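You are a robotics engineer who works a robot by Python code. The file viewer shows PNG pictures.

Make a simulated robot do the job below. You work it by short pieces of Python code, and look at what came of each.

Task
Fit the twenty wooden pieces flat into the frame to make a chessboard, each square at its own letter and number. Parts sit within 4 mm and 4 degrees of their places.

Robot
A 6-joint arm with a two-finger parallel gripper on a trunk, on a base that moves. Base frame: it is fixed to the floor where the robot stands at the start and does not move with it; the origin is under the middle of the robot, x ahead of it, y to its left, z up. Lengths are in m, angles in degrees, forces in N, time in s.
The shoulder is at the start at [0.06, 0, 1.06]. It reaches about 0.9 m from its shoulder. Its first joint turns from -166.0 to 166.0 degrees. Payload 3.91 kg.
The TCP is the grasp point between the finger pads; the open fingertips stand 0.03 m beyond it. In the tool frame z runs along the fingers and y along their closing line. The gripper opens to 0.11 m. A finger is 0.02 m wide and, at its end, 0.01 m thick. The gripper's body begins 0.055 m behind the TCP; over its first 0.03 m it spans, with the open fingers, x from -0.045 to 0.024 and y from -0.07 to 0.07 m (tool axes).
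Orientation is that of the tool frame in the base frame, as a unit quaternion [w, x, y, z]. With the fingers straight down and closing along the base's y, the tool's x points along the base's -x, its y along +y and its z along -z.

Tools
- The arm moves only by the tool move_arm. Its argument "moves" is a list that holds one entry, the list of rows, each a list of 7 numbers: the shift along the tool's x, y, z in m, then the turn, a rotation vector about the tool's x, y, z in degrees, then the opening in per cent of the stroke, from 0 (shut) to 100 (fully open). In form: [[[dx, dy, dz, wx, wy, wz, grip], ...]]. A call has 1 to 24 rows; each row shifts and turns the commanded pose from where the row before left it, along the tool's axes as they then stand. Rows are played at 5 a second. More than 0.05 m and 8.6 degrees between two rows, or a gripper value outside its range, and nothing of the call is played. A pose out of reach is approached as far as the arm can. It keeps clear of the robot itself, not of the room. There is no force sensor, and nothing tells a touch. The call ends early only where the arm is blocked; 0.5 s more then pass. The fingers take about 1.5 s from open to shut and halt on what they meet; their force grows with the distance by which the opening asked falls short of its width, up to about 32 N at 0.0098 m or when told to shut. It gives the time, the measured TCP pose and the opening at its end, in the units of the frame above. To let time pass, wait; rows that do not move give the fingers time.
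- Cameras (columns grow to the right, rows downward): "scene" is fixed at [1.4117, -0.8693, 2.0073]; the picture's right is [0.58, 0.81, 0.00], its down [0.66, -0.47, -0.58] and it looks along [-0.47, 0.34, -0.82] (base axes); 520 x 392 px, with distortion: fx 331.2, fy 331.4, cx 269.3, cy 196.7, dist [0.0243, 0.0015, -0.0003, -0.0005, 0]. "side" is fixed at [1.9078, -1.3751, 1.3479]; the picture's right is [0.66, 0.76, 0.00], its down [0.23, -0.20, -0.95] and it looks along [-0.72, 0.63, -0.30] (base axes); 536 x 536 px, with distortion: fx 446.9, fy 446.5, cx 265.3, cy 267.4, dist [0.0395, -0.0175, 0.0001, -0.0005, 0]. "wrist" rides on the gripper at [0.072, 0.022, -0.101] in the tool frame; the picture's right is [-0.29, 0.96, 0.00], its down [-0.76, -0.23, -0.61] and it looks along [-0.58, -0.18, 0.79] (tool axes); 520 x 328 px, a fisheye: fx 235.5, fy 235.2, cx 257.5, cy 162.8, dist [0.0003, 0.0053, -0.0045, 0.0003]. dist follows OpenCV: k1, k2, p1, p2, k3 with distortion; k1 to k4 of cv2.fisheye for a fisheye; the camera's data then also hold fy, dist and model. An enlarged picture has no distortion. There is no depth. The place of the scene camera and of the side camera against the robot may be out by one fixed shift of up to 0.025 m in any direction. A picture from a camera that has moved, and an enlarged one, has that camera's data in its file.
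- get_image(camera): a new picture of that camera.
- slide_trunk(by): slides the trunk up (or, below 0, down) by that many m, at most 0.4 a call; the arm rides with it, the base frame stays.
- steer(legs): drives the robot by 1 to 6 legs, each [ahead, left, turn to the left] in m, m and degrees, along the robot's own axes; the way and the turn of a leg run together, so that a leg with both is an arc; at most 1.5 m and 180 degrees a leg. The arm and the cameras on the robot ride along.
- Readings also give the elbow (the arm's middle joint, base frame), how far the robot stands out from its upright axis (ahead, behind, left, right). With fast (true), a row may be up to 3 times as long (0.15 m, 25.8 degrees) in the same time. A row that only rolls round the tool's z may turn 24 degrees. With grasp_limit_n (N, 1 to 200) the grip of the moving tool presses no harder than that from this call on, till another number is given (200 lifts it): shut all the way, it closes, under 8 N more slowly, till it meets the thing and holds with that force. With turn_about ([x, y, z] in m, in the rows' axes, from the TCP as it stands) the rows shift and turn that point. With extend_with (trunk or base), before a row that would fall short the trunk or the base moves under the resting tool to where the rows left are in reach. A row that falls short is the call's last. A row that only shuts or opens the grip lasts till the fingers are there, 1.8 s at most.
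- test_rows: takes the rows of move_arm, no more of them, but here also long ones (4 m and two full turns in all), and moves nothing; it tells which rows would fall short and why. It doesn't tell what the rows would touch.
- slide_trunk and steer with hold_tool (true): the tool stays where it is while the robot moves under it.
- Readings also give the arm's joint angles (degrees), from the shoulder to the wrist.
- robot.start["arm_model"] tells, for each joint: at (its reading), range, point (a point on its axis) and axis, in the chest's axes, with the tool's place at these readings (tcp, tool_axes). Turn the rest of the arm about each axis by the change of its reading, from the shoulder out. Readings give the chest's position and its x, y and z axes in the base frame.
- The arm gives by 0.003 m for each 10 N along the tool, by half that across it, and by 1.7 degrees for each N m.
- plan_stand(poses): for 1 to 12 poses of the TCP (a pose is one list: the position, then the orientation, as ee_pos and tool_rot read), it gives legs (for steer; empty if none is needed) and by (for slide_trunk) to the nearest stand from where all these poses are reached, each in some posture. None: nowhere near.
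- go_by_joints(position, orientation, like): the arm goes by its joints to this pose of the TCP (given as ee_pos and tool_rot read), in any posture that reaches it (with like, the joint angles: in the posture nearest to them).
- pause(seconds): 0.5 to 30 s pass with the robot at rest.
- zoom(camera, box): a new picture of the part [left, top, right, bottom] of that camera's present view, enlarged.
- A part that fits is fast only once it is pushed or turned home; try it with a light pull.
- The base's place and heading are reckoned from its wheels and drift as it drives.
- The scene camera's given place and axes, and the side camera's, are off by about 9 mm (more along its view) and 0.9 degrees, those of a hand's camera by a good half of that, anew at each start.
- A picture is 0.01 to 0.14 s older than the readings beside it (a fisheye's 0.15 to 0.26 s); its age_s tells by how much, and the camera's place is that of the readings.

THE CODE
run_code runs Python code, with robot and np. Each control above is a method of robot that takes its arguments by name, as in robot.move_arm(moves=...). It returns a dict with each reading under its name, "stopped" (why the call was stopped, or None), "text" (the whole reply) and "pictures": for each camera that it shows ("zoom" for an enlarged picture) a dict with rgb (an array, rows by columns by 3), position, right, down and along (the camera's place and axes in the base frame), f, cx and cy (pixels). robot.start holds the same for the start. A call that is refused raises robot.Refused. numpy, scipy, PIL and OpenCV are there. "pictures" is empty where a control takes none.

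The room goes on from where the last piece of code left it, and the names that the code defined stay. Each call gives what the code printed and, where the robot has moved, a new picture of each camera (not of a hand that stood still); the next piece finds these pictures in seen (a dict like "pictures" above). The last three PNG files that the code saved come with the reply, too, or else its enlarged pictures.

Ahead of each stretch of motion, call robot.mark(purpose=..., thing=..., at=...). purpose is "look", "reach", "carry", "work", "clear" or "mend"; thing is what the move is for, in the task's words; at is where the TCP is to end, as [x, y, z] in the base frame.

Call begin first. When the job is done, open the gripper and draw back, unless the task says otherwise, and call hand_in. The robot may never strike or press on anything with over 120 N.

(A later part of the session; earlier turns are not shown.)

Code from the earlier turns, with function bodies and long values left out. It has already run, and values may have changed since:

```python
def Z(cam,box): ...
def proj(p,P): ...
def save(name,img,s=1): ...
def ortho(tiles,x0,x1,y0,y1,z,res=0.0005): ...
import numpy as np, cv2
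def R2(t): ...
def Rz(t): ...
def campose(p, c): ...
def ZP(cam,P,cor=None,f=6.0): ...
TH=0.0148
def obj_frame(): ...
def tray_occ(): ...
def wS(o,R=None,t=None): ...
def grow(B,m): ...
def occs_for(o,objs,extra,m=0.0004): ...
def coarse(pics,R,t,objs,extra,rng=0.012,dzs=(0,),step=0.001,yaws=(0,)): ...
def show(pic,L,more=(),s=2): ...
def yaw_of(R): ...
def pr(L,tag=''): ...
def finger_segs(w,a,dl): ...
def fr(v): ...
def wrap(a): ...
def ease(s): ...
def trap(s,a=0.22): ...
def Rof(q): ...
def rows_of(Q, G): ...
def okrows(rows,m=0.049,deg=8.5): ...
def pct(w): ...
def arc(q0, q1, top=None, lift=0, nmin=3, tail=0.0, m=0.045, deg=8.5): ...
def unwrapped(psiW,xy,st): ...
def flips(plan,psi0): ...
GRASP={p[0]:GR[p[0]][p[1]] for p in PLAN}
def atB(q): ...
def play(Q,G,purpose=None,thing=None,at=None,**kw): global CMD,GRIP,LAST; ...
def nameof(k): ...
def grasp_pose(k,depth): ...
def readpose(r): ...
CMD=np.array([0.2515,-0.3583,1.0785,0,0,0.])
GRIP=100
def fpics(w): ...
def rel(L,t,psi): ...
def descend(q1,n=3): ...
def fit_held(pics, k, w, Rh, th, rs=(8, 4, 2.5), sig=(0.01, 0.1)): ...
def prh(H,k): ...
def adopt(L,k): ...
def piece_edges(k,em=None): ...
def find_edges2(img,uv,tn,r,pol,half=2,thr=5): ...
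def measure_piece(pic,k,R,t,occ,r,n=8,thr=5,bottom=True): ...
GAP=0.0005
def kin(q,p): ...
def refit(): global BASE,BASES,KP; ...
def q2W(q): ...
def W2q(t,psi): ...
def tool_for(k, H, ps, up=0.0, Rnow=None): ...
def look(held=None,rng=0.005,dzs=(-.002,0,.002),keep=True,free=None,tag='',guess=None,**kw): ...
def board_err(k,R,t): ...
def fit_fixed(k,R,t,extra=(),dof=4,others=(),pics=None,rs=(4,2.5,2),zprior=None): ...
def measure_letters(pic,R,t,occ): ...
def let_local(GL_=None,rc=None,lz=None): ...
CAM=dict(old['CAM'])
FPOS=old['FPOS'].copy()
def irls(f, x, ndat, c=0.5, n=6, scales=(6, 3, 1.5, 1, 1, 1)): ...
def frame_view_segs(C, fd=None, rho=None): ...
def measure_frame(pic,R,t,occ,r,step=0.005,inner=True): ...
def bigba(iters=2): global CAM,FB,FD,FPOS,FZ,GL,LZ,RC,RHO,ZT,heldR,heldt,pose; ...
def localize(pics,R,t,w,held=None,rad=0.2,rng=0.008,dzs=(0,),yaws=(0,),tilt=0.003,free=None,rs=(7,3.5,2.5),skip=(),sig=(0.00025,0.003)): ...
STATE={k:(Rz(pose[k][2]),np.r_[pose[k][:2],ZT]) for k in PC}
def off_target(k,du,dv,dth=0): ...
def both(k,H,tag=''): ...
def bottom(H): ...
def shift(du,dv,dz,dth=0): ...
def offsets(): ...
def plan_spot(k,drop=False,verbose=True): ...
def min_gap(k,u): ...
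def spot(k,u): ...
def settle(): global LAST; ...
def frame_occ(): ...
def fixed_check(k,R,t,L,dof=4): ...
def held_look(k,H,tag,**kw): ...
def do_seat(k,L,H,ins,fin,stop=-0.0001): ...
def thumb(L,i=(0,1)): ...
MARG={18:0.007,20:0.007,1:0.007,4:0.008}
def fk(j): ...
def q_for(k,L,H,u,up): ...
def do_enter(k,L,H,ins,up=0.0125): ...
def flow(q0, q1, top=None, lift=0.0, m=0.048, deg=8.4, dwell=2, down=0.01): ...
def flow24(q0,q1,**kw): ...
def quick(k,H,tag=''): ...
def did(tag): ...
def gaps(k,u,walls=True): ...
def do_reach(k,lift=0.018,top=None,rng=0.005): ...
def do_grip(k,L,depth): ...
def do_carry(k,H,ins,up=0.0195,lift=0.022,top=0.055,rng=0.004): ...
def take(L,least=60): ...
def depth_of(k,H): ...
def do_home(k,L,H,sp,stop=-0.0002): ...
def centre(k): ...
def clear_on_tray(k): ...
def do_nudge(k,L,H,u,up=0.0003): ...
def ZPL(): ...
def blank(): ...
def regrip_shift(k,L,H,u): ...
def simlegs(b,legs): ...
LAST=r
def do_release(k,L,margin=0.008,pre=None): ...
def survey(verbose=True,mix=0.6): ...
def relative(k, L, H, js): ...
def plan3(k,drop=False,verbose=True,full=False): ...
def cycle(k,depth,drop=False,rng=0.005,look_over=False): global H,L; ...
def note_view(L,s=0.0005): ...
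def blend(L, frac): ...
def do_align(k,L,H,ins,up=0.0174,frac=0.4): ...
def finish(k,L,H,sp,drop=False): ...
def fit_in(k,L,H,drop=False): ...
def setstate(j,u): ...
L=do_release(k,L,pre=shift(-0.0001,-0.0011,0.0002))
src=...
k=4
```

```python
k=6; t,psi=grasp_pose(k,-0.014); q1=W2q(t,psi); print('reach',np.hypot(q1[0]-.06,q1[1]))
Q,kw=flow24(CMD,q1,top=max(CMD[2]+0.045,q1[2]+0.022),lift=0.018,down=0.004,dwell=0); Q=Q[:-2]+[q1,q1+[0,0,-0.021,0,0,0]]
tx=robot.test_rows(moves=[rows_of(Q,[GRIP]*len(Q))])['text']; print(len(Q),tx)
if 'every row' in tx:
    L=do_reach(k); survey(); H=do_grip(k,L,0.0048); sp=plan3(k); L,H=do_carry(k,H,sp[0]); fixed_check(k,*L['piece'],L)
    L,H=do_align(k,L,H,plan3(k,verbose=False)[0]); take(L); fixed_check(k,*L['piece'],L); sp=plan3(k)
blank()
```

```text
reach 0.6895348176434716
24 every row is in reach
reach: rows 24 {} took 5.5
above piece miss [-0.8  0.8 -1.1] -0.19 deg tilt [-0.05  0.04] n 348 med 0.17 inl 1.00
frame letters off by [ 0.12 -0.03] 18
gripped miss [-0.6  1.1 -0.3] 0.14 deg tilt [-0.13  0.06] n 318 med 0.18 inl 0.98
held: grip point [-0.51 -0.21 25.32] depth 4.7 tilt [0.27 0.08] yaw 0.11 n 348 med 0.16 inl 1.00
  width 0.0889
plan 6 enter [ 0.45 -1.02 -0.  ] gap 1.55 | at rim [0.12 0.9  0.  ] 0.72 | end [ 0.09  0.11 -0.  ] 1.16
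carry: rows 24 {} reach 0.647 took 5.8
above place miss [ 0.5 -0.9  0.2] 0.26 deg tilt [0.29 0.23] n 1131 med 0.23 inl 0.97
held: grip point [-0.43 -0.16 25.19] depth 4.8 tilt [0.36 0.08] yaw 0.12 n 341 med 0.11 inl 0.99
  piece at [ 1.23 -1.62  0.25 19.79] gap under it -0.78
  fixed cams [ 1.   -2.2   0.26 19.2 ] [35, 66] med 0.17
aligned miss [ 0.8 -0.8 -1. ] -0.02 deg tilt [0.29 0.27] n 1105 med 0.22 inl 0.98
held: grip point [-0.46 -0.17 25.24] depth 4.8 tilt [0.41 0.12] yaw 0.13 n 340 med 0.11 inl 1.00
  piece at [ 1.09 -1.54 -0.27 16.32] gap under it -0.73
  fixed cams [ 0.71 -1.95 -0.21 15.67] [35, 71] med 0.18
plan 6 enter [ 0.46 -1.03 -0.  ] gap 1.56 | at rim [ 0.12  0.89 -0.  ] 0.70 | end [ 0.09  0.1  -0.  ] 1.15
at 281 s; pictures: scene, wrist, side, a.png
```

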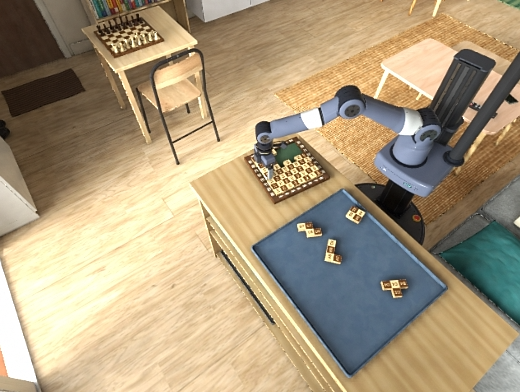

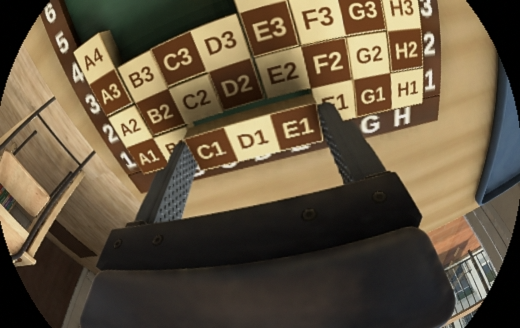

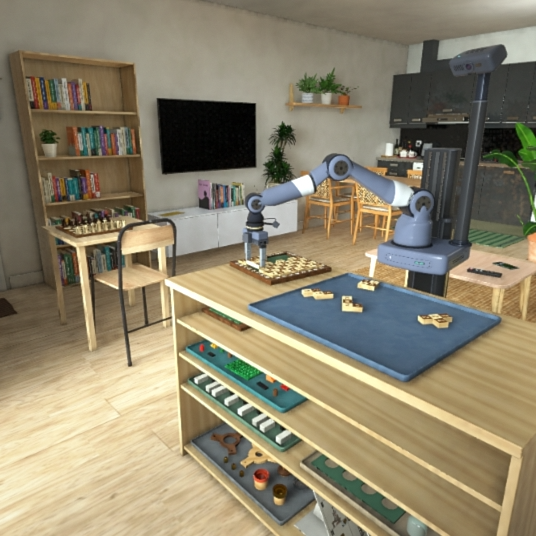

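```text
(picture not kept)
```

```python
sp=(np.array([0.55,-0.6,0]),np.array([0.4,0.6,0]),np.array([0.4,0.65,0]))
L,H=do_home(k,L,H,sp,depth_of(k,H)+0.0012); take(L); F=fixed_check(k,*L['piece'],L); print(L['ok'],'tips above tops %.1f'%((L['t'][2]-0.03-ZPL())*1000))
if L['e'][3]<7 and gaps(k,L['eb'])>0.35:
    note_view(L,0.0007); L=do_release(k,L); take(L)
zs_=campose(ZP('side',L['t']-[0,0,0.03],CAM['side']),CAM['side']); save('a.png',zs_['rgb'][170:370,130:400],3)
```

```text
home: rows 7 took 1.5
down miss [-0.3 -0.5 -0.2] 0.06 deg tilt [0.19 0.18] n 1083 med 0.23 inl 0.98
held: grip point [-0.4  -0.16 25.16] depth 4.8 tilt [0.3 0.1] yaw 0.12 n 255 med 0.09 inl 0.99
  piece at [-0.42  0.58  0.09  6.48] gap under it 0.69
  fixed cams [-0.04 -0.12 -0.03  5.79] [9, 48] med 0.09
True tips above tops 1.6
let go miss [ 0.7 -0.5 -0.4] -0.03 deg tilt [0.15 0.28] n 1238 med 0.21 inl 0.99
  LIES 6 [0.04 0.18 0.38 0.  ] points 186
  fixed cams [ 0.22  0.    0.24 -0.01] [16, 49] med 0.09
at 283 s; pictures: scene, wrist, side, a.png
```

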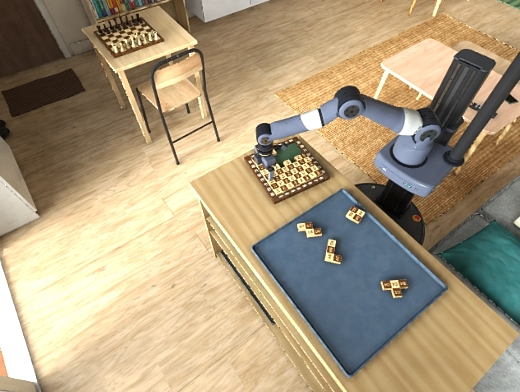

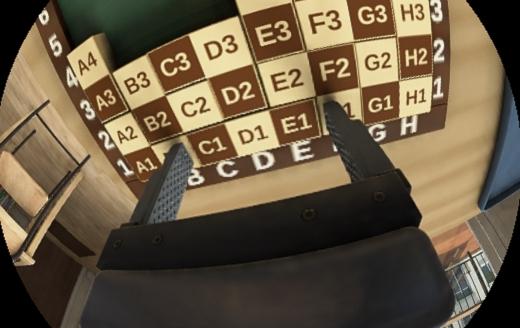

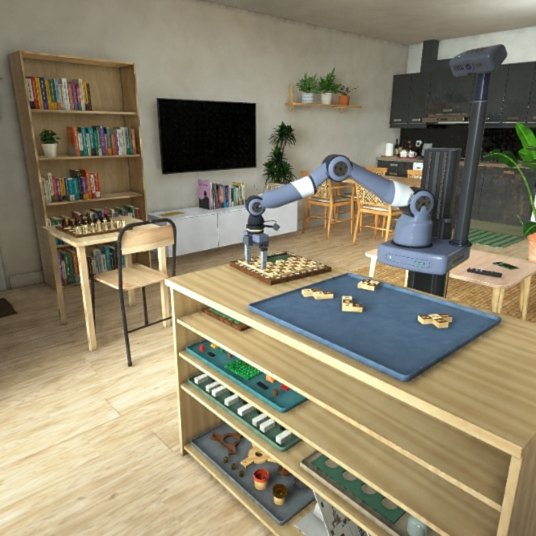

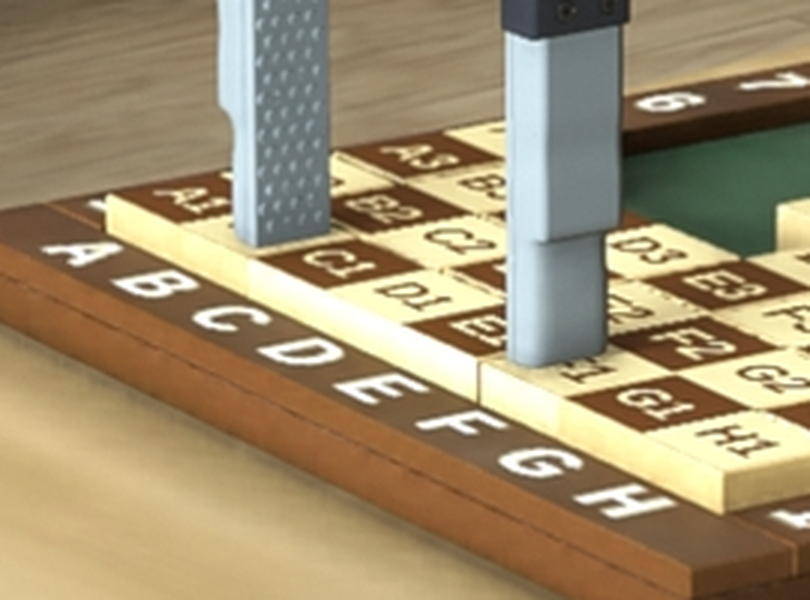

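```python
k=8; plan3(k,full=True); ok=cycle(k,0.008,look_over=2); blank()
```

```text
plan 8 enter [-1.73  0.59 -0.02] gap 1.14 | at rim [-0.24  0.91 -0.01] 0.80 | end [ 0.07  1.13 -0.01] 0.50
    8 end [ 0.07  1.13 -0.01] entry gap 1.14
    9 end [-0.02  0.8  -0.05] entry gap 2.46
    1 end [-0.38  1.48 -0.01] entry gap 0.90
    5 end [ 0.07  0.85 -0.09] entry gap 0.49
reach: rows 15 {} took 3.8
above piece miss [-0.4  0.4 -1. ] 0.07 deg tilt [ 0.08 -0.  ] n 411 med 0.11 inl 0.99
frame letters off by [ 0.1  -0.05] 16
  16 was [ 0.74  0.73 -0.17] seen [ 0.17  0.7   0.25 -0.07] 128 0.25
gripped miss [-0.4  0.2 -1.5] -0.05 deg tilt [0.08 0.03] n 344 med 0.14 inl 1.00
held: grip point [ 0.36 -0.11 21.06] depth 8.9 tilt [0.06 0.04] yaw -0.11 n 362 med 0.11 inl 1.00
  width 0.0591
plan 8 enter [-1.7   0.64 -0.03] gap 1.08 | at rim [-0.21  0.91 -0.01] 0.80 | end [ 0.08  1.12 -0.01] 0.50
carry: rows 16 {} reach 0.517 took 3.7
above place miss [-0.1 -0.8 -0.4] -0.01 deg tilt [0.12 0.08] n 1048 med 0.22 inl 0.98
held: grip point [ 0.39 -0.08 21.15] depth 8.8 tilt [-0.01  0.17] yaw -0.14 n 342 med 0.15 inl 1.00
  piece at [-1.68 -0.2  -0.   19.03] gap under it 0.31
  fixed cams [-1.49 -0.69 -0.11 19.3 ] [92, 98] med 0.12
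aligned miss [ 0.1 -0.7 -0.5] 0.02 deg tilt [0.12 0.09] n 1042 med 0.22 inl 0.97
held: grip point [ 0.38 -0.08 21.16] depth 8.8 tilt [-0.02  0.19] yaw -0.14 n 341 med 0.16 inl 0.99
  piece at [-1.48  0.16  0.   17.04] gap under it 0.74
  fixed cams [-1.37 -0.06 -0.08 17.54] [87, 91] med 0.14
plan 8 enter [-1.71  0.53 -0.03] gap 1.04 | at rim [-0.22  0.81 -0.02] 0.78 | end [ 0.08  1.11 -0.02] 0.48
home: rows 9 took 1.9
down miss [ 0.1 -0.4 -0.5] 0.04 deg tilt [0.13 0.09] n 925 med 0.23 inl 0.99
held: grip point [ 0.47 -0.07 21.03] depth 9.0 tilt [-0.16  0.16] yaw -0.09 n 309 med 0.14 inl 0.98
  piece at [ 0.14  1.17 -0.05  0.32] gap under it 0.37
let go miss [0.3 0.3 0.4] -0.00 deg tilt [0.15 0.16] n 1175 med 0.23 inl 0.98
  LIES 8 [ 0.24  1.28 -0.05  0.  ] points 226
  fixed cams [ 0.05  1.19  0.39 -0.12] [63, 46] med 0.15
at 297 s; pictures: scene, wrist, side, a.png
```

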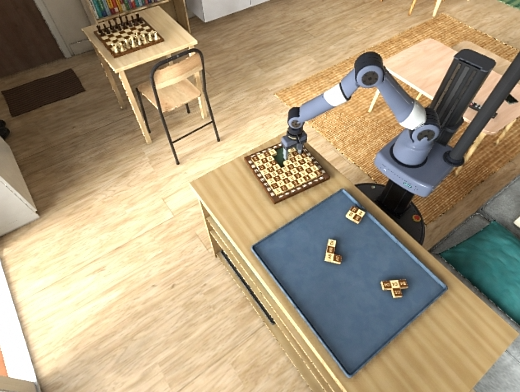

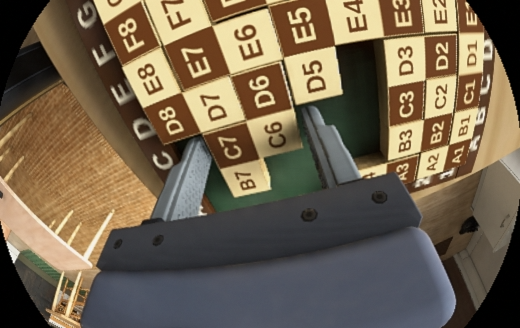

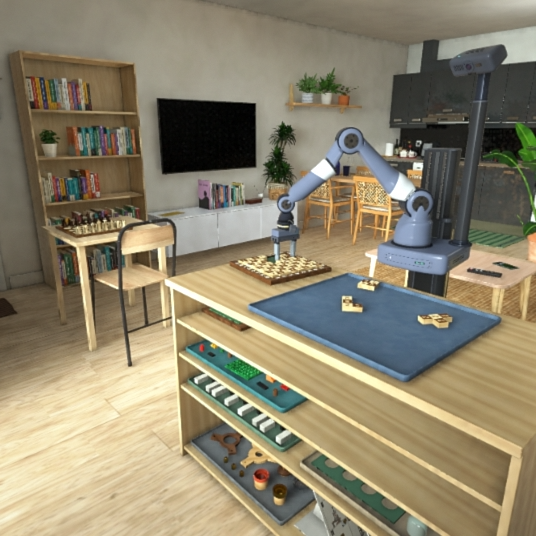

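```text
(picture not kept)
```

```python
k=9; L=do_reach(k); survey(verbose='all'); H=do_grip(k,L,0.0055); sp=plan3(k,full=True); L,H=do_carry(k,H,sp[0]); fixed_check(k,*L['piece'],L)
sp=plan3(k); i1,i2,fin=sp; i2=np.array([max(i2[0],0.15),min(i2[1],-0.1),i2[2]])
if np.abs(L['e'][:2]-i1[:2]).max()>1.2: L,H=do_align(k,L,H,i1); take(L)
else: L=blend(L,0.7)
L,H,ok=finish(k,L,H,(i1,i2,fin)); blank()
```

```text
reach: rows 23 {} took 5.3
above piece miss [0.4 0.5 0.1] 0.07 deg tilt [-0.01  0.04] n 246 med 0.16 inl 1.00
frame letters off by [ 0.11 -0.05] 18
  12 was [ 0.42 -0.07 -0.27] seen [ 0.37 -0.14 -0.32 -0.08] 128 0.11
  13 was [ 0.52 -0.37  0.24] seen [ 0.53 -0.38  0.35 -0.02] 240 0.18
  18 was [ 0.71 -0.65 -0.17] seen [ 0.76 -0.7  -0.34  0.03] 112 0.17
  15 was [0.99 0.28 0.21] seen [ 0.9   0.26  0.29 -0.14] 224 0.15
  14 was [ 1.1   0.69 -0.2 ] seen [ 1.1   0.69 -0.15 -0.14] 112 0.10
  11 was [0.94 0.05 0.3 ] seen [0.95 0.05 0.33 0.03] 128 0.25
  16 was [ 0.64  0.72 -0.05] seen [ 0.18  0.69  0.22 -0.07] 128 0.25
  20 was [-0.61  0.85  0.07] seen [-0.75  0.83  0.16  0.03] 127 0.29
  19 was [ 0.23 -0.56  0.5 ] seen [ 0.24 -0.56  0.52  0.01] 128 0.13
  3 was [0.16 1.28 0.08] seen [-0.08  1.17 -0.09 -0.07] 240 0.18
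  7 was [ 0.06 -0.25 -0.04] seen [ 0.13 -0.31  0.02  0.03] 127 0.19
  10 was [ 1.04  0.31 -0.23] seen [ 0.82  0.39 -0.36 -0.12] 220 0.16
  17 was [-0.28 -0.35 -0.11] seen [-0.43 -0.2   0.21 -0.02] 128 0.14
  2 was [-0.39  0.06 -0.03] seen [-0.3   0.06 -0.04 -0.01] 365 0.21
  4 was [ 0.33  0.59 -0.02] seen [ 0.6   0.5  -0.13  0.15] 112 0.34
  6 was [0.03 0.14 0.46] seen [-0.01 -0.15  0.39  0.06] 256 0.19
  8 was [ 0.24  1.28 -0.05] seen [-0.12  1.42  0.4  -0.17] 212 0.16
gripped miss [-0.5  1.  -1.3] 0.07 deg tilt [-0.03  0.05] n 216 med 0.21 inl 1.00
held: grip point [-1.13 -0.06 23.3 ] depth 6.7 tilt [0.17 0.01] yaw 0.01 n 362 med 0.18 inl 1.00
  width 0.0587
plan 9 enter [-1.47  2.8  -0.02] gap 2.38 | at rim [0.52 0.27 0.05] -0.10 | end [-0.04  0.82 -0.02] 0.22
    9 end [-0.04  0.82 -0.02] entry gap 2.38
    1 end [-0.47  1.49  0.01] entry gap 0.93
    5 end [ 0.03  0.82 -0.08] entry gap 0.55
carry: rows 23 {} reach 0.527 took 5.3
above place miss [-0.1 -0.8  0.7] -0.03 deg tilt [ 0.06 -0.17] n 762 med 0.27 inl 0.97
held: grip point [-1.2  -0.05 23.6 ] depth 6.4 tilt [ 0.36 -0.08] yaw -0.02 n 331 med 0.20 inl 1.00
  piece at [-1.51  1.95 -0.02 19.85] gap under it -0.85
  fixed cams [-1.57  1.92  0.02 19.93] [102, 106] med 0.15
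plan 9 enter [-1.36  2.7  -0.04] gap 2.42 | at rim [0.61 0.2  0.01] -0.03 | end [-0.    0.81 -0.04] 0.21
home: rows 9 took 2.0
down miss [ 0.5 -0.5  0.7] -0.01 deg tilt [ 0.09 -0.18] n 692 med 0.32 inl 0.97
held: grip point [-1.100e+00  1.000e-02  2.347e+01] depth 6.5 tilt [ 0.24 -0.14] yaw -0.05 n 274 med 0.17 inl 1.00
  piece at [0.64 0.86 0.01 0.69] gap under it 0.27
  last shift [-0.64 -0.05]
let go miss [ 0.2 -0.2 -1.1] 0.03 deg tilt [ 0.08 -0.11] n 883 med 0.28 inl 0.97
  LIES 9 [ 0.14  0.35 -0.03  0.  ] points 204
  fixed cams [-0.12  0.31 -0.27 -0.14] [54, 31] med 0.14
at 313 s; pictures: scene, wrist, side, a.png
```

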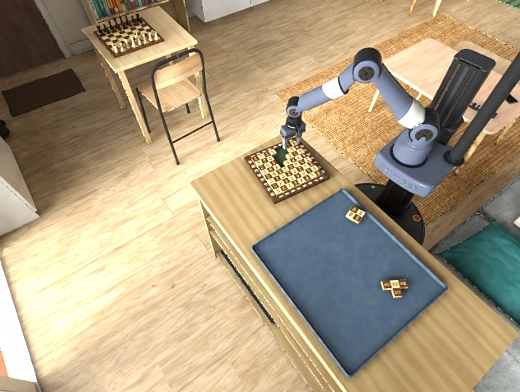

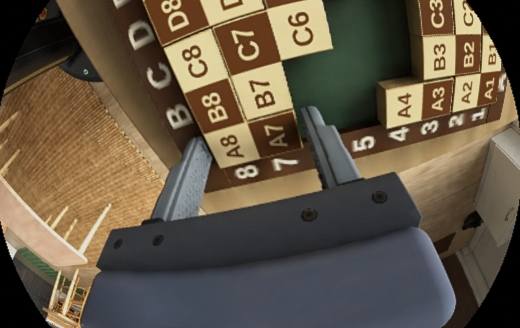

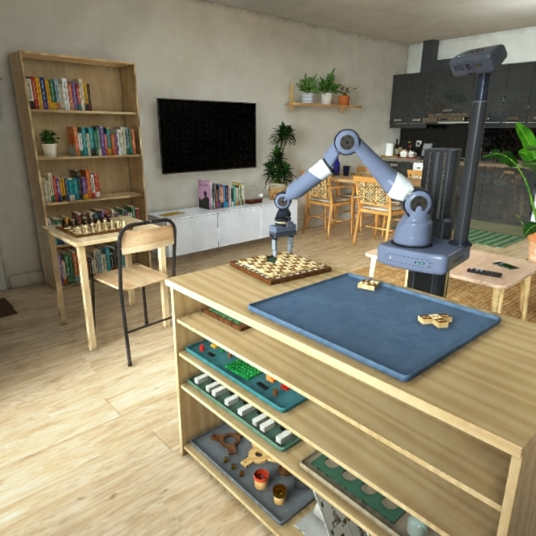

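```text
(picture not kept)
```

```python
k=1; print(clear_on_tray(1)); L=do_reach(k); survey(); H=do_grip(k,L,0.0052); sp=plan3(k,full=True); L,H=do_carry(k,H,sp[0]); fixed_check(k,*L['piece'],L)
sp=plan3(k,verbose=False); L,H=do_align(k,L,H,sp[0]); take(L); fixed_check(k,*L['piece'],L); sp=plan3(k); pics=relative(k,L,H,(20,9,8)); blank()
```

```text
(2.7, 100.0)
reach: rows 17 {} took 4.3
above piece miss [ 0.2  0.5 -1.4] -0.02 deg tilt [-0.03  0.  ] n 245 med 0.31 inl 0.98
frame letters off by [ 0.13 -0.06] 14
  8 was [0.49 0.45 0.13] seen [ 0.19  0.95  0.26 -0.22] 224 0.16
gripped miss [-0.2  0.   0.2] 0.02 deg tilt [-0.02 -0.  ] n 209 med 0.26 inl 0.98
held: grip point [ 0.36 -0.15 25.85] depth 4.1 tilt [-0.05 -0.02] yaw 0.03 n 312 med 0.28 inl 1.00
  width 0.0584
plan 1 enter [-1.25  0.56 -0.09] gap 0.65 | at rim [ 0.69  0.71 -0.  ] 0.59 | end [-0.48  1.15 -0.  ] 0.19
    1 end [-0.48  1.15 -0.  ] entry gap 0.65
    5 end [ 0.02  0.81 -0.04] entry gap 0.56
carry: rows 17 {} reach 0.579 took 4.1
above place miss [-0.1 -0.7 -0.7] -0.20 deg tilt [0.2  0.28] n 1176 med 0.22 inl 0.96
held: grip point [ 0.33 -0.13 25.67] depth 4.3 tilt [-0.09 -0.07] yaw 0.00 n 313 med 0.23 inl 0.97
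  piece at [-1.1  -0.08 -0.25 19.11] gap under it -0.11
  fixed cams [-1.28 -0.48 -0.33 18.72] [47, 75] med 0.14
aligned miss [0.6 0.1 0.5] -0.31 deg tilt [0.2  0.25] n 1176 med 0.21 inl 0.97
held: grip point [ 0.34 -0.12 25.65] depth 4.3 tilt [-0.14 -0.08] yaw -0.00 n 313 med 0.20 inl 0.96
  piece at [-0.56  1.04 -0.26 18.17] gap under it 0.24
  fixed cams [-0.76  0.54 -0.34 17.87] [48, 76] med 0.14
plan 1 enter [-1.17  0.58 -0.14] gap 0.68 | at rim [ 0.73  0.76 -0.04] 0.68 | end [-0.45  1.2  -0.04] 0.31
   20 wrist [-0.68  0.88  0.09] 43 fixed [-0.75  0.82  0.04 -0.07] [31, 32]
   9 wrist [ 0.16  0.5  -0.05] 88 fixed [-0.18  0.31 -0.72 -0.12] [38, 23]
   8 wrist [0.43 0.63 0.07] 167 fixed [ 0.28  0.87  0.27 -0.25] [64, 48]
at 326 s; pictures: scene, wrist, side, a.png
```

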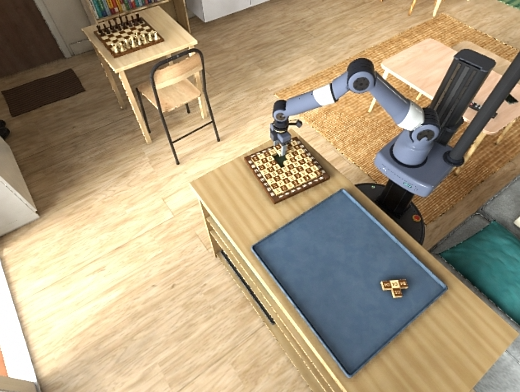

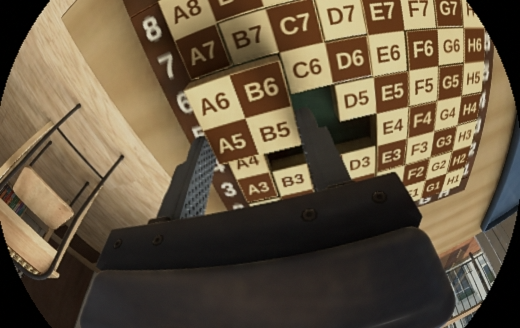

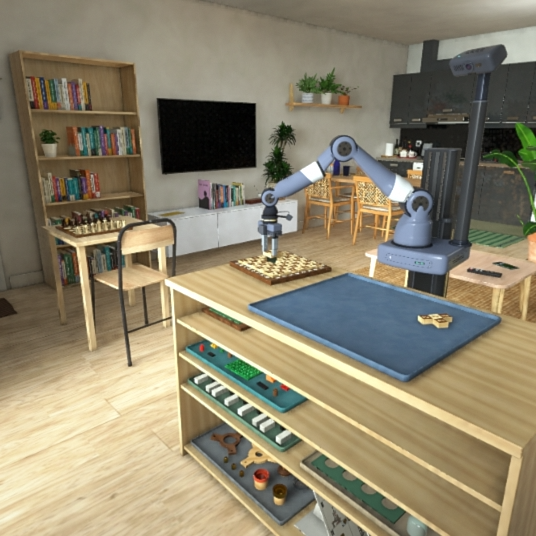

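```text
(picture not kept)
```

```python
i1=np.array([-0.65,0.9,-0.15]); H0=H
L,H=do_enter(k,L,H,i1,0.012); tl=np.degrees(np.linalg.norm((H['R']-H0['R'])[:2,2])); print('tilt change',tl,'depth change',(depth_of(k,H)-depth_of(k,H0))*1000,{j:(L['d'][j]*1000).round(2) for j in (20,9,8)})
if L['e'][3]<13.4 and tl<0.5:
    take(L); i1=np.array([0.3,L['e'][1],-0.1]); i2=np.array([0.7,0.95,-0.05]); fin=np.array([-0.3,1.4,0])
    L,H,ok=finish(k,L,H,(i1,i2,fin))
blank()
```

```text
entered miss [-0.8  0.2 -0.1] 0.10 deg tilt [0.23 0.33] n 1099 med 0.22 inl 0.97
held: grip point [-0.23 -0.33 26.56] depth 3.4 tilt [0.33 0.19] yaw 0.05 n 311 med 0.17 inl 0.92
  piece at [-2.24  0.37  0.18 10.45] gap under it -1.28
tilt change 0.5407110948905163 depth change -0.900903736320291 {20: array([ 0.04, -0.03, -0.42]), 9: array([ 0.02,  0.04, -0.01]), 8: array([ 0.02,  0.03, -0.77])}
at 327 s; pictures: scene, wrist, side, a.png
```

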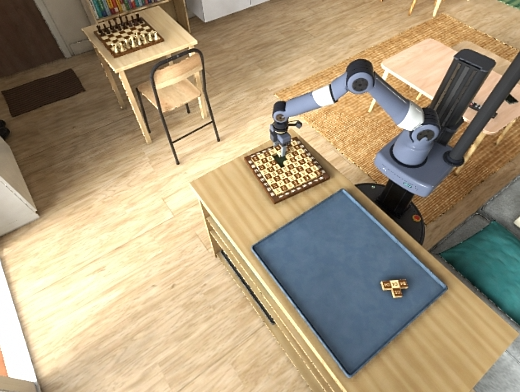

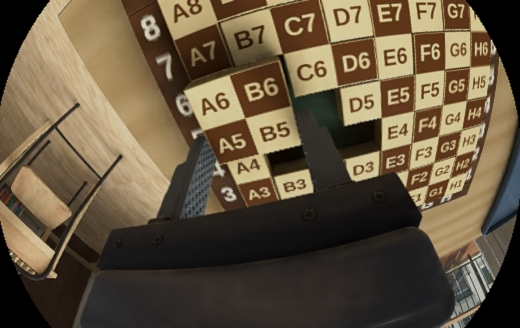

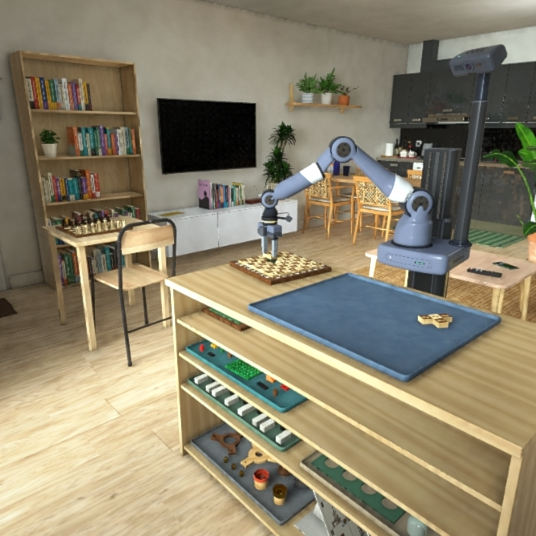

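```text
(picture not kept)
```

```python
take(L); F=fixed_check(k,*L['piece'],L)
q1=shift(0.0025,0.0003,0.0); play([CMD.copy(),(CMD+q1)/2,q1,q1,q1],0,'carry',nameof(k))
L,H=held_look(k,H0,'shifted',rng=0.003,keep=False); take(L); F=fixed_check(k,*L['piece'],L); note_view(L)
za=Z('wrist',[170,40,310,180]); save('a.png',za['rgb'].astype(float)**0.7*5.2,1.3)
```

```text
fixed cams [-2.21  0.89  0.61 11.14] [32, 53] med 0.12
shifted miss [-0.1  0.4  0.3] 0.19 deg tilt [0.21 0.29] n 1126 med 0.22 inl 0.97
held: grip point [ 0.37 -0.11 25.6 ] depth 4.4 tilt [-0.14 -0.11] yaw -0.00 n 304 med 0.23 inl 0.96
  piece at [ 1.07  1.46  0.33 11.95] gap under it -0.08
  fixed cams [ 0.88  1.29  0.06 11.55] [33, 54] med 0.15
at 328 s; pictures: scene, wrist, side, a.png
```

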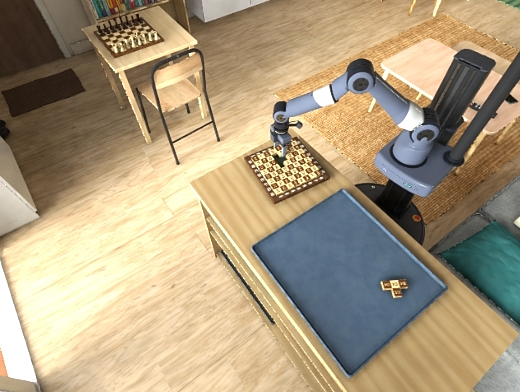

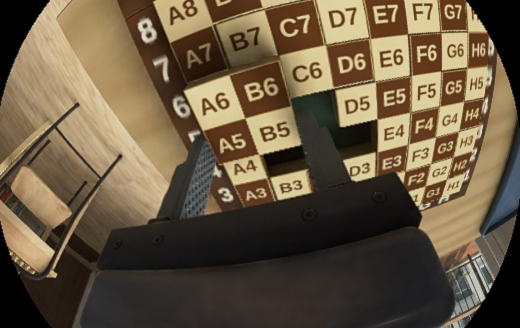

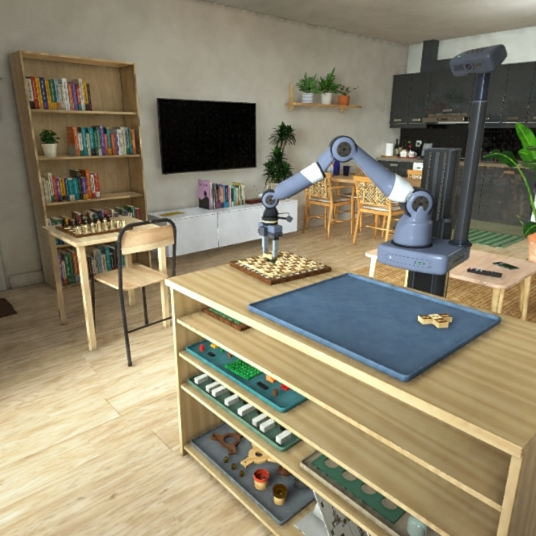

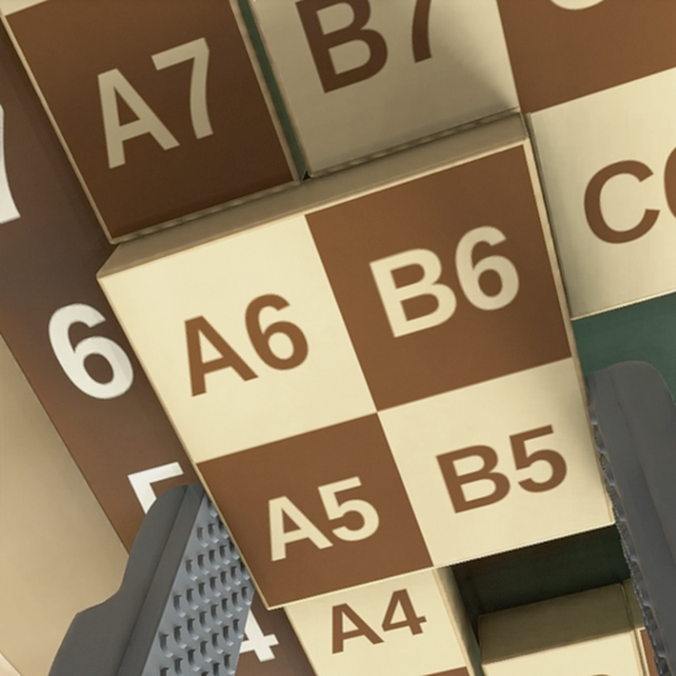

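```python
e=L['e']; i2=np.array([0.8,1.3,0.15]); fin=np.array([-0.45,1.3,0.05])
steps=[(i2,0.009),(i2,0.006),((i2+fin)/2,0.004),(fin,0.002),(fin,0.0004),(fin,0.0004),(fin,0.0004)]
play([CMD.copy()]+[q_for(k,L,H,u,z) for u,z in steps],0,'carry',nameof(k))
L,H=held_look(k,H,'down',rng=0.002,dzs=(-.001,0,.001,.003,.005),keep=False); take(L); fixed_check(k,*L['piece'],L)
if L['e'][3]<1.6:
    d=fin[:2]-L['e'][:2]; pre=shift(d[0]/1000,d[1]/1000,0.0) if np.abs(d).max()>0.55 else None; print(d)
    L=do_release(k,L,pre=pre); take(L)
    print({j:board_err(j,*STATE[j])[:3].round(2).tolist() for j in (1,3,8,10,16,20)}); plan3(5,full=True)
blank()
```

```text
down miss [-0.  -0.6  0.3] 0.37 deg tilt [0.21 0.33] n 1037 med 0.22 inl 0.96
held: grip point [ 0.24 -0.16 25.81] depth 4.2 tilt [-0.09 -0.06] yaw 0.00 n 276 med 0.20 inl 0.99
  piece at [-0.32  0.26  0.24  0.24] gap under it 0.39
  fixed cams [-0.68  0.28  0.22  0.03] [22, 30] med 0.11
[-0.13362337  1.04287999]
let go miss [-0.2  0.4 -0.2] -0.42 deg tilt [0.29 0.34] n 1255 med 0.23 inl 0.97
  LIES 1 [-0.46  1.36 -0.06  0.  ] points 219
  fixed cams [-1.12  1.8   0.29 -0.29] [19, 42] med 0.15
{1: [-0.46, 1.36, -0.06], 3: [-0.01, 1.2, -0.08], 8: [0.58, 1.0, -0.07], 10: [0.87, 0.32, -0.26], 16: [0.3, 0.73, 0.1], 20: [-0.68, 0.88, 0.09]}
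plan 5 enter [ 0.14  0.97 -0.2 ] gap 0.54 | at rim [ 0.03  0.9  -0.08] 0.51 | end [ 0.03  0.81 -0.08] 0.58
    5 end [ 0.03  0.81 -0.08] entry gap 0.54
at 330 s; pictures: scene, wrist, side, a.png
```

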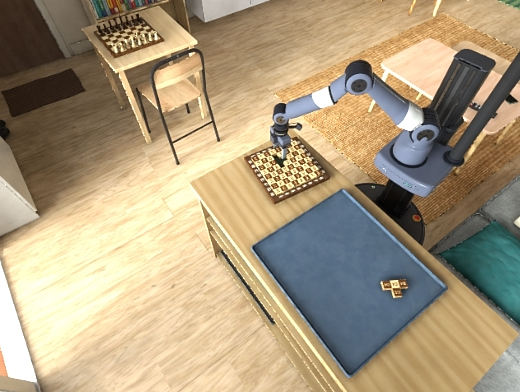

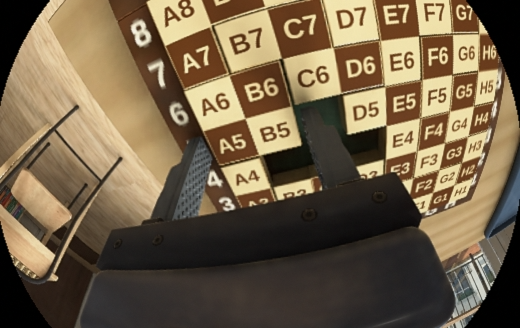

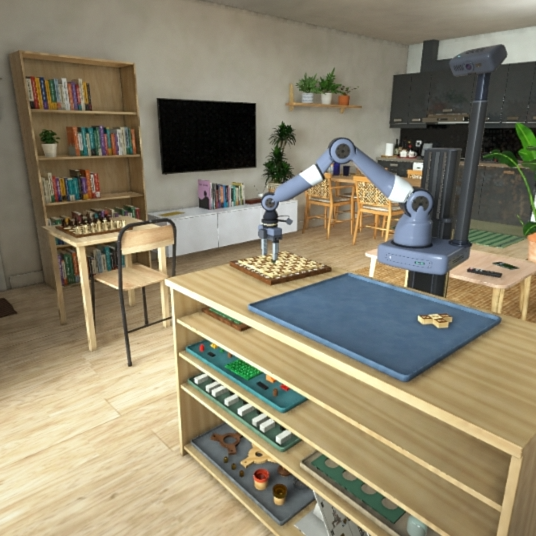

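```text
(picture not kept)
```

```python
def tool_uv(L): return (R2(FPOS[2]).T@(L['t'][:2]-FPOS[:2])+0.12)*1000
u0,v0=tool_uv(L); print(u0,v0,'tips below tops %.1f'%((ZPL()-L['t'][2]+0.03)*1000),'yaw',np.degrees(wrap(yaw_of(L['R'])-FPOS[2])))
def at(u,v,dz=0): return shift((u-u0)/1000,(v-v0)/1000,dz)
g1_=GRIP; g2_=pct(0.100)
Q=[CMD.copy(),at(u0+1,128,-0.0005),at(u0+2,113,-0.001),at(u0+3,106,-0.001),at(38,105.7,-0.001),at(42,105.2,-0.001),at(42,103,-0.001),at(42,100.7,-0.001),at(42,99.5,-0.001),at(42,99.5,-0.001),at(42,99.5,-0.001)]
play(Q,[g1_]*3+[g1_]+[g2_]*6,'work','wooden piece C3-D2-D3, to widen the last gap')
fr={3:(0.0015,0.02),16:(0.0007,0.01),6:(0.0005,0.005)}
setstate(3,[0,0.4,-0.08]); L=look(rng=0.003,keep=False,free=fr,tag='pushed'); take(L,40); print(tool_uv(L),LAST['grip_width'],{j:(board_err(j,*STATE[j])[:3].round(2).tolist(),L['cnt'].get(j)) for j in (3,16,10)})
za=Z('wrist',[230,70,370,210]); save('a.png',za['rgb'].astype(float)**0.7*5.2,1.3)
```

```text
29.490760611398617 136.2583447869216 tips below tops 4.2 yaw -90.18474256465285
pushed miss [ 0.3 -0.  -1.2] -0.01 deg tilt [0.15 0.23] n 1225 med 0.23 inl 0.95
[42.48668669 99.7104608 ] 0.0995 {3: ([0.54, -0.17, -0.15], 86), 16: ([1.02, 0.62, -0.38], 53), 10: ([0.9, 0.4, -0.24], 153)}
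at 332 s; pictures: scene, wrist, side, a.png
```

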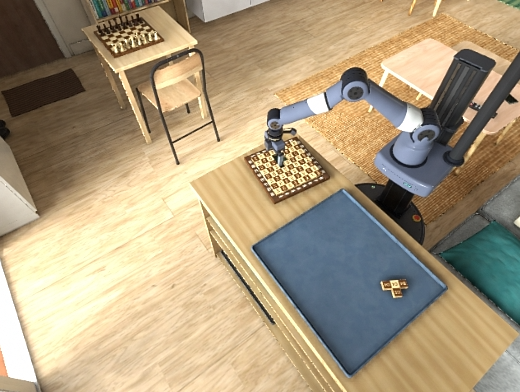

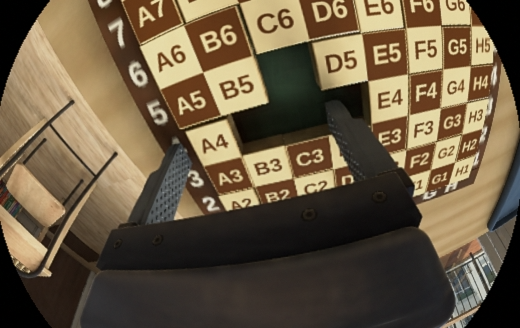

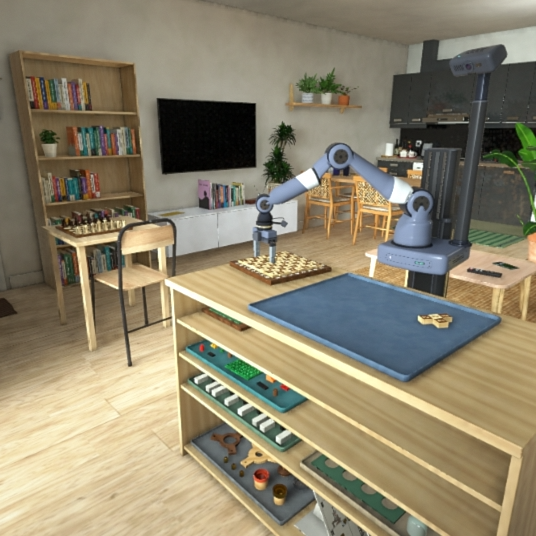

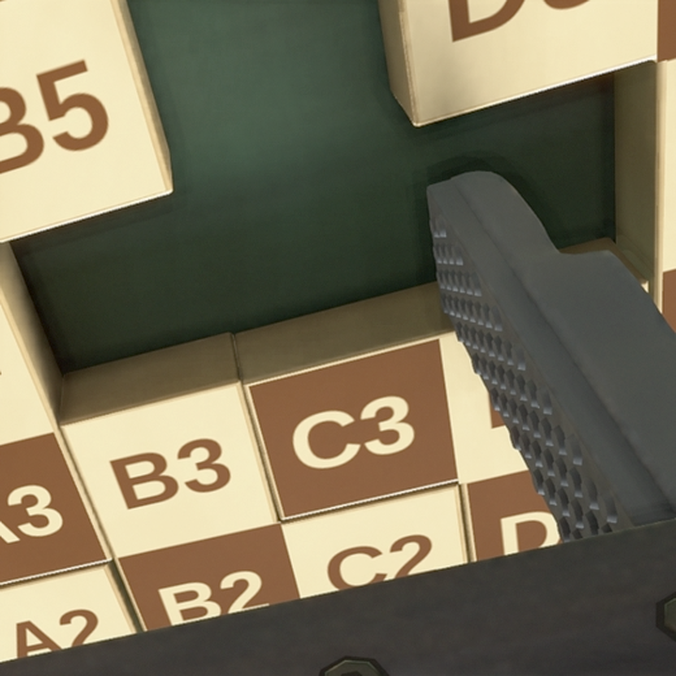

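```python
u0,v0=tool_uv(L)
Q=[CMD.copy(),at(44,104),at(45,108.5),at(45,110.7),at(45,111.6),at(45,111.6)]
play(Q,GRIP,'work','wooden piece D5-E3-E4-E5, to widen the last gap')
setstate(10,[0.9,0.7,-0.6]); setstate(3,[0.1,0.0,-0.1]); setstate(16,[0.4,0.65,0.0])
k=5; t,psi=grasp_pose(k,-0.014); q1=W2q(t,psi)
qa=shift(0,-0.0012,0.002); Q,kw=flow24(qa,q1,top=max(CMD[2]+0.045,q1[2]+0.022),lift=0.016,down=0.004,dwell=0); Q=[CMD.copy()]+Q; print(len(Q),kw)
g=pct(GRASP[k]['w']+0.009); play(Q,[GRIP]*3+[g]*(len(Q)-4),'reach',nameof(k),**kw); settle()
L=look(tag='above piece'); adopt(L,k)
survey(); sv,pics=survey(verbose='all'); plan3(k,full=True)
save('a.png',ortho(pics[:2],0.5,0.8,-0.36,-0.07,ZPL(),0.0004))
```

```text
24 {}
above piece miss [-0.1  1.5 -1.2] 0.32 deg tilt [0.03 0.07] n 307 med 0.16 inl 1.00
frame letters off by [ 0.14 -0.07] 13
  11 was [ 0.48 -0.05  0.15] seen [0.98 0.04 0.56 0.05] 127 0.17
  20 was [-0.68  0.88  0.09] seen [ 1.57 -0.34 -0.4  -0.36] 81 0.32
  8 was [ 0.54  0.97 -0.05] seen [ 0.39  1.42  0.12 -0.24] 222 0.17
frame letters off by [ 0.14 -0.07] 13
  12 was [ 0.37 -0.14 -0.31] seen [ 0.37 -0.14 -0.31 -0.07] 128 0.11
  13 was [ 0.5  -0.35  0.31] seen [ 0.51 -0.39  0.36 -0.03] 240 0.18
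  18 was [ 0.77 -0.7  -0.3 ] seen [ 0.77 -0.7  -0.33  0.03] 112 0.17
  15 was [0.94 0.25 0.26] seen [ 0.95  0.25  0.25 -0.12] 224 0.16
  14 was [ 1.1   0.69 -0.17] seen [ 1.1   0.69 -0.17 -0.13] 112 0.12
  11 was [0.83 0.02 0.32] seen [0.98 0.05 0.57 0.05] 127 0.17
  16 was [ 0.61  0.36 -0.32] seen [ 0.71  0.24 -0.76 -0.02] 128 0.25
  20 was [-0.68  0.88  0.09] seen [ 1.64 -0.37 -0.52 -0.3 ] 85 0.32
  19 was [ 0.23 -0.56  0.53] seen [ 0.23 -0.55  0.55  0.  ] 128 0.13
  3 was [ 0.19 -0.3  -0.18] seen [ 0.23 -0.43 -0.29 -0.18] 210 0.21
  7 was [ 0.15 -0.33 -0.01] seen [ 0.15 -0.34 -0.04  0.03] 127 0.19
  10 was [ 0.66  0.76 -0.74] seen [ 0.56  0.78 -0.93 -0.18] 230 0.16
  17 was [-0.03  0.04  0.04] seen [-0.01  0.13  0.1  -0.03] 128 0.19
  2 was [-0.12  0.   -0.08] seen [-0.09  0.05 -0.1  -0.02] 349 0.22
  4 was [0.43 0.65 0.15] seen [0.53 0.65 0.54 0.09] 122 0.17
  6 was [-0.04 -0.12  0.37] seen [-0.06 -0.11  0.31  0.02] 256 0.19
  8 was [0.44 1.28 0.02] seen [ 0.39  1.42  0.11 -0.24] 222 0.17
  9 was [-0.04  0.75 -0.22] seen [-0.15  0.72 -0.45 -0.07] 214 0.23
  1 was [-0.59  1.36  0.03] seen [-0.67  1.37  0.18 -0.06] 255 0.20
plan 5 enter [-0.04  0.63 -0.17] gap 1.27 | at rim [-0.02  0.34 -0.06] 0.90 | end [-0.01  0.22 -0.06] 0.78
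    5 end [-0.01  0.22 -0.06] entry gap 1.27
at 340 s; pictures: scene, wrist, side, a.png
```

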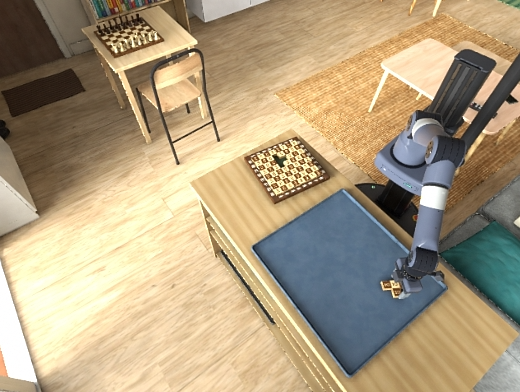

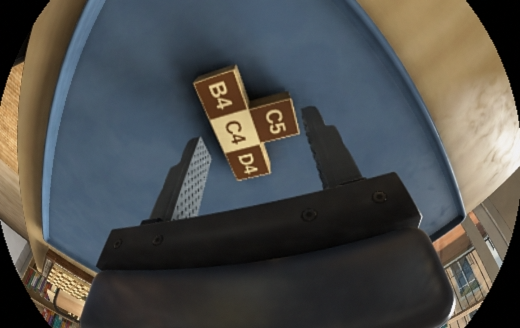

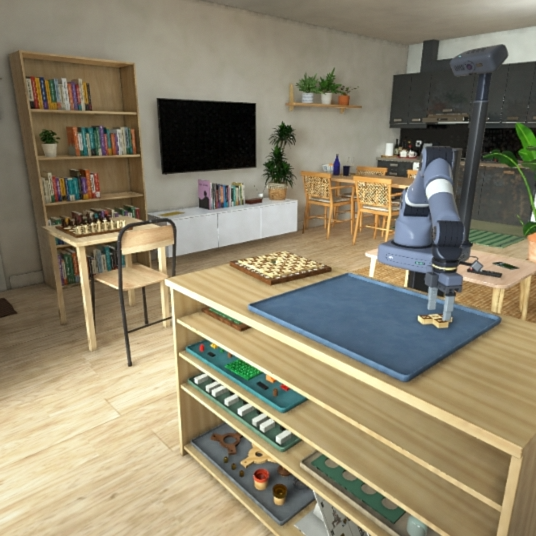

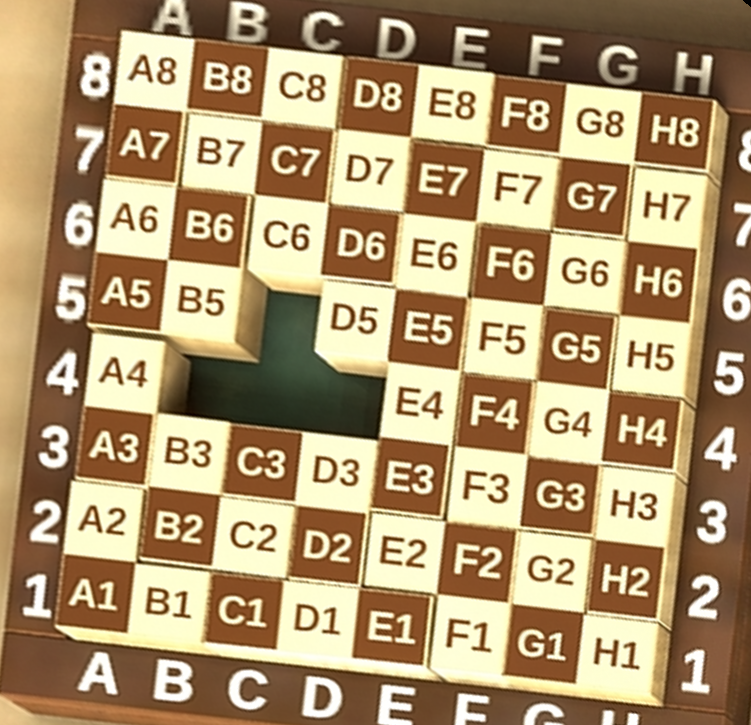

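```python
import inspect
print(board_err(20,*STATE[20]))
old20=STATE[20]
setstate(20,[1.6,-0.35,-0.5])
sv,pics=survey(verbose='all')
print(board_err(20,*STATE[20]))
print([p.keys() if isinstance(p,dict) else type(p) for p in pics][:2], len(pics))
print(FPOS)
```

```text
[-0.6763933   0.88101835  0.08869803  0.        ]
frame letters off by [ 0.14 -0.07] 13
  12 was [ 0.37 -0.14 -0.31] seen [ 0.37 -0.14 -0.31 -0.07] 128 0.11
  13 was [ 0.51 -0.38  0.33] seen [ 0.51 -0.39  0.36 -0.03] 240 0.18
  18 was [ 0.77 -0.7  -0.31] seen [ 0.78 -0.7  -0.33  0.03] 112 0.17
  15 was [0.95 0.25 0.25] seen [ 0.95  0.25  0.25 -0.12] 224 0.15
  14 was [ 1.1   0.69 -0.17] seen [ 1.1   0.69 -0.17 -0.13] 112 0.12
  11 was [0.94 0.04 0.43] seen [0.98 0.05 0.58 0.05] 127 0.17
  16 was [ 0.68  0.28 -0.5 ] seen [ 0.71  0.24 -0.76 -0.03] 128 0.25
  20 was [ 1.6  -0.35 -0.5 ] seen [ 1.68 -0.43 -0.24 -0.18] 95 0.27
  19 was [ 0.23 -0.55  0.54] seen [ 0.23 -0.55  0.55  0.  ] 128 0.13
  3 was [ 0.22 -0.39 -0.22] seen [ 0.23 -0.43 -0.29 -0.18] 210 0.22
  7 was [ 0.15 -0.34 -0.02] seen [ 0.15 -0.34 -0.04  0.03] 127 0.19
  10 was [ 0.59  0.78 -0.82] seen [ 0.56  0.78 -0.92 -0.18] 232 0.16
  17 was [-0.02  0.1   0.06] seen [-0.01  0.13  0.11 -0.02] 128 0.18
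  2 was [-0.1   0.03 -0.09] seen [-0.09  0.05 -0.1  -0.02] 349 0.22
  4 was [0.5  0.65 0.31] seen [0.53 0.65 0.54 0.09] 122 0.17
  6 was [-0.06 -0.12  0.35] seen [-0.06 -0.11  0.31  0.02] 256 0.19
  8 was [0.4  1.38 0.06] seen [ 0.39  1.42  0.12 -0.24] 220 0.18
  9 was [-0.12  0.73 -0.32] seen [-0.15  0.72 -0.45 -0.07] 214 0.23
  1 was [-0.64  1.36  0.09] seen [-0.67  1.37  0.18 -0.06] 255 0.20
[ 1.65513369 -0.40476276 -0.38886202  0.        ]
[dict_keys(['position', 'right', 'down', 'along', 'f', 'cx', 'cy', 'age_s', 'rgb']), dict_keys(['position', 'right', 'down', 'along', 'f', 'cx', 'cy', 'age_s', 'rgb'])] 4
[ 0.6535615  -0.21495737 -0.11275657]
at 340 s; pictures: 1176_zoom.png, 1177_zoom.png, 1178_zoom.png
```

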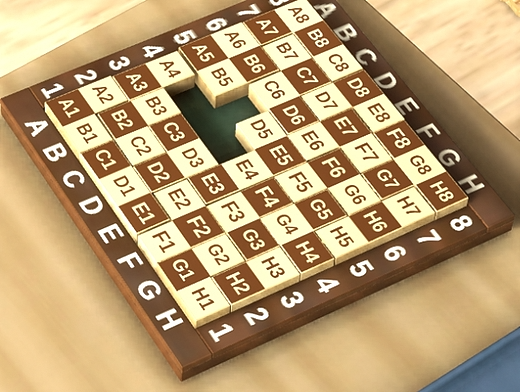

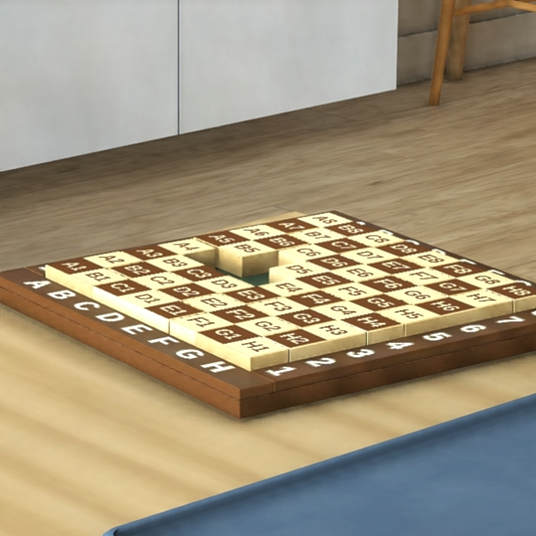

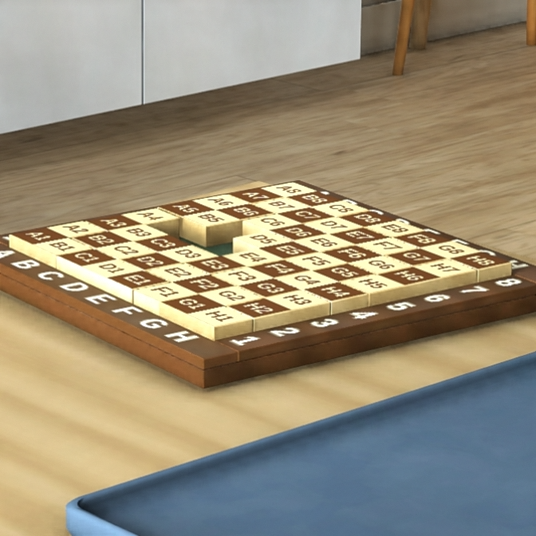

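```python
def B2W(u,v,z=None):
    p=FPOS[:2]+R2(FPOS[2])@(np.array([u,v])/1000-0.12); return np.r_[p,ZPL()+TH/2 if z is None else z]
print(ZPL(),TH,GAP, STATE[20][1])
pz=[campose(ZP('scene',B2W(u,v,ZPL()),CAM['scene'],f=f_),CAM['scene']) for u,v,f_ in ((30,100,12.),(110,100,12.))]
def orthoB(p,u0,u1,v0,v1,z,res=0.1):
    us=np.arange(u0,u1,res); vs=np.arange(v1,v0,-res); U,V=np.meshgrid(us,vs)
    XY=(np.stack([U,V],-1)/1000-0.12)@R2(FPOS[2]).T+FPOS[:2]
    P=np.concatenate([XY,np.full(U.shape+(1,),z)],-1); uv=proj(p,P).astype(np.float32)
    return cv2.remap(p['rgb'],uv[...,0],uv[...,1],cv2.INTER_CUBIC)
im=orthoB(pz[0],-15,75,45,150,ZPL(),0.1).copy()
for u in (0,30,60): 
    x=int((u+15)/0.1); im[::8,x]=(255,0,0)
for v in (60,90,120): 
    y=int((150-v)/0.1); im[y,::8]=(255,0,0)
save('a.png',im); save('b.png',pz[0]['rgb'],2); save('c.png',pz[1]['rgb'],2)
```

```text
0.8381041698637053 0.0148 0.0005 [ 0.54745183 -0.23354091  0.83810417]
at 340 s; pictures: a.png, b.png, c.png
```

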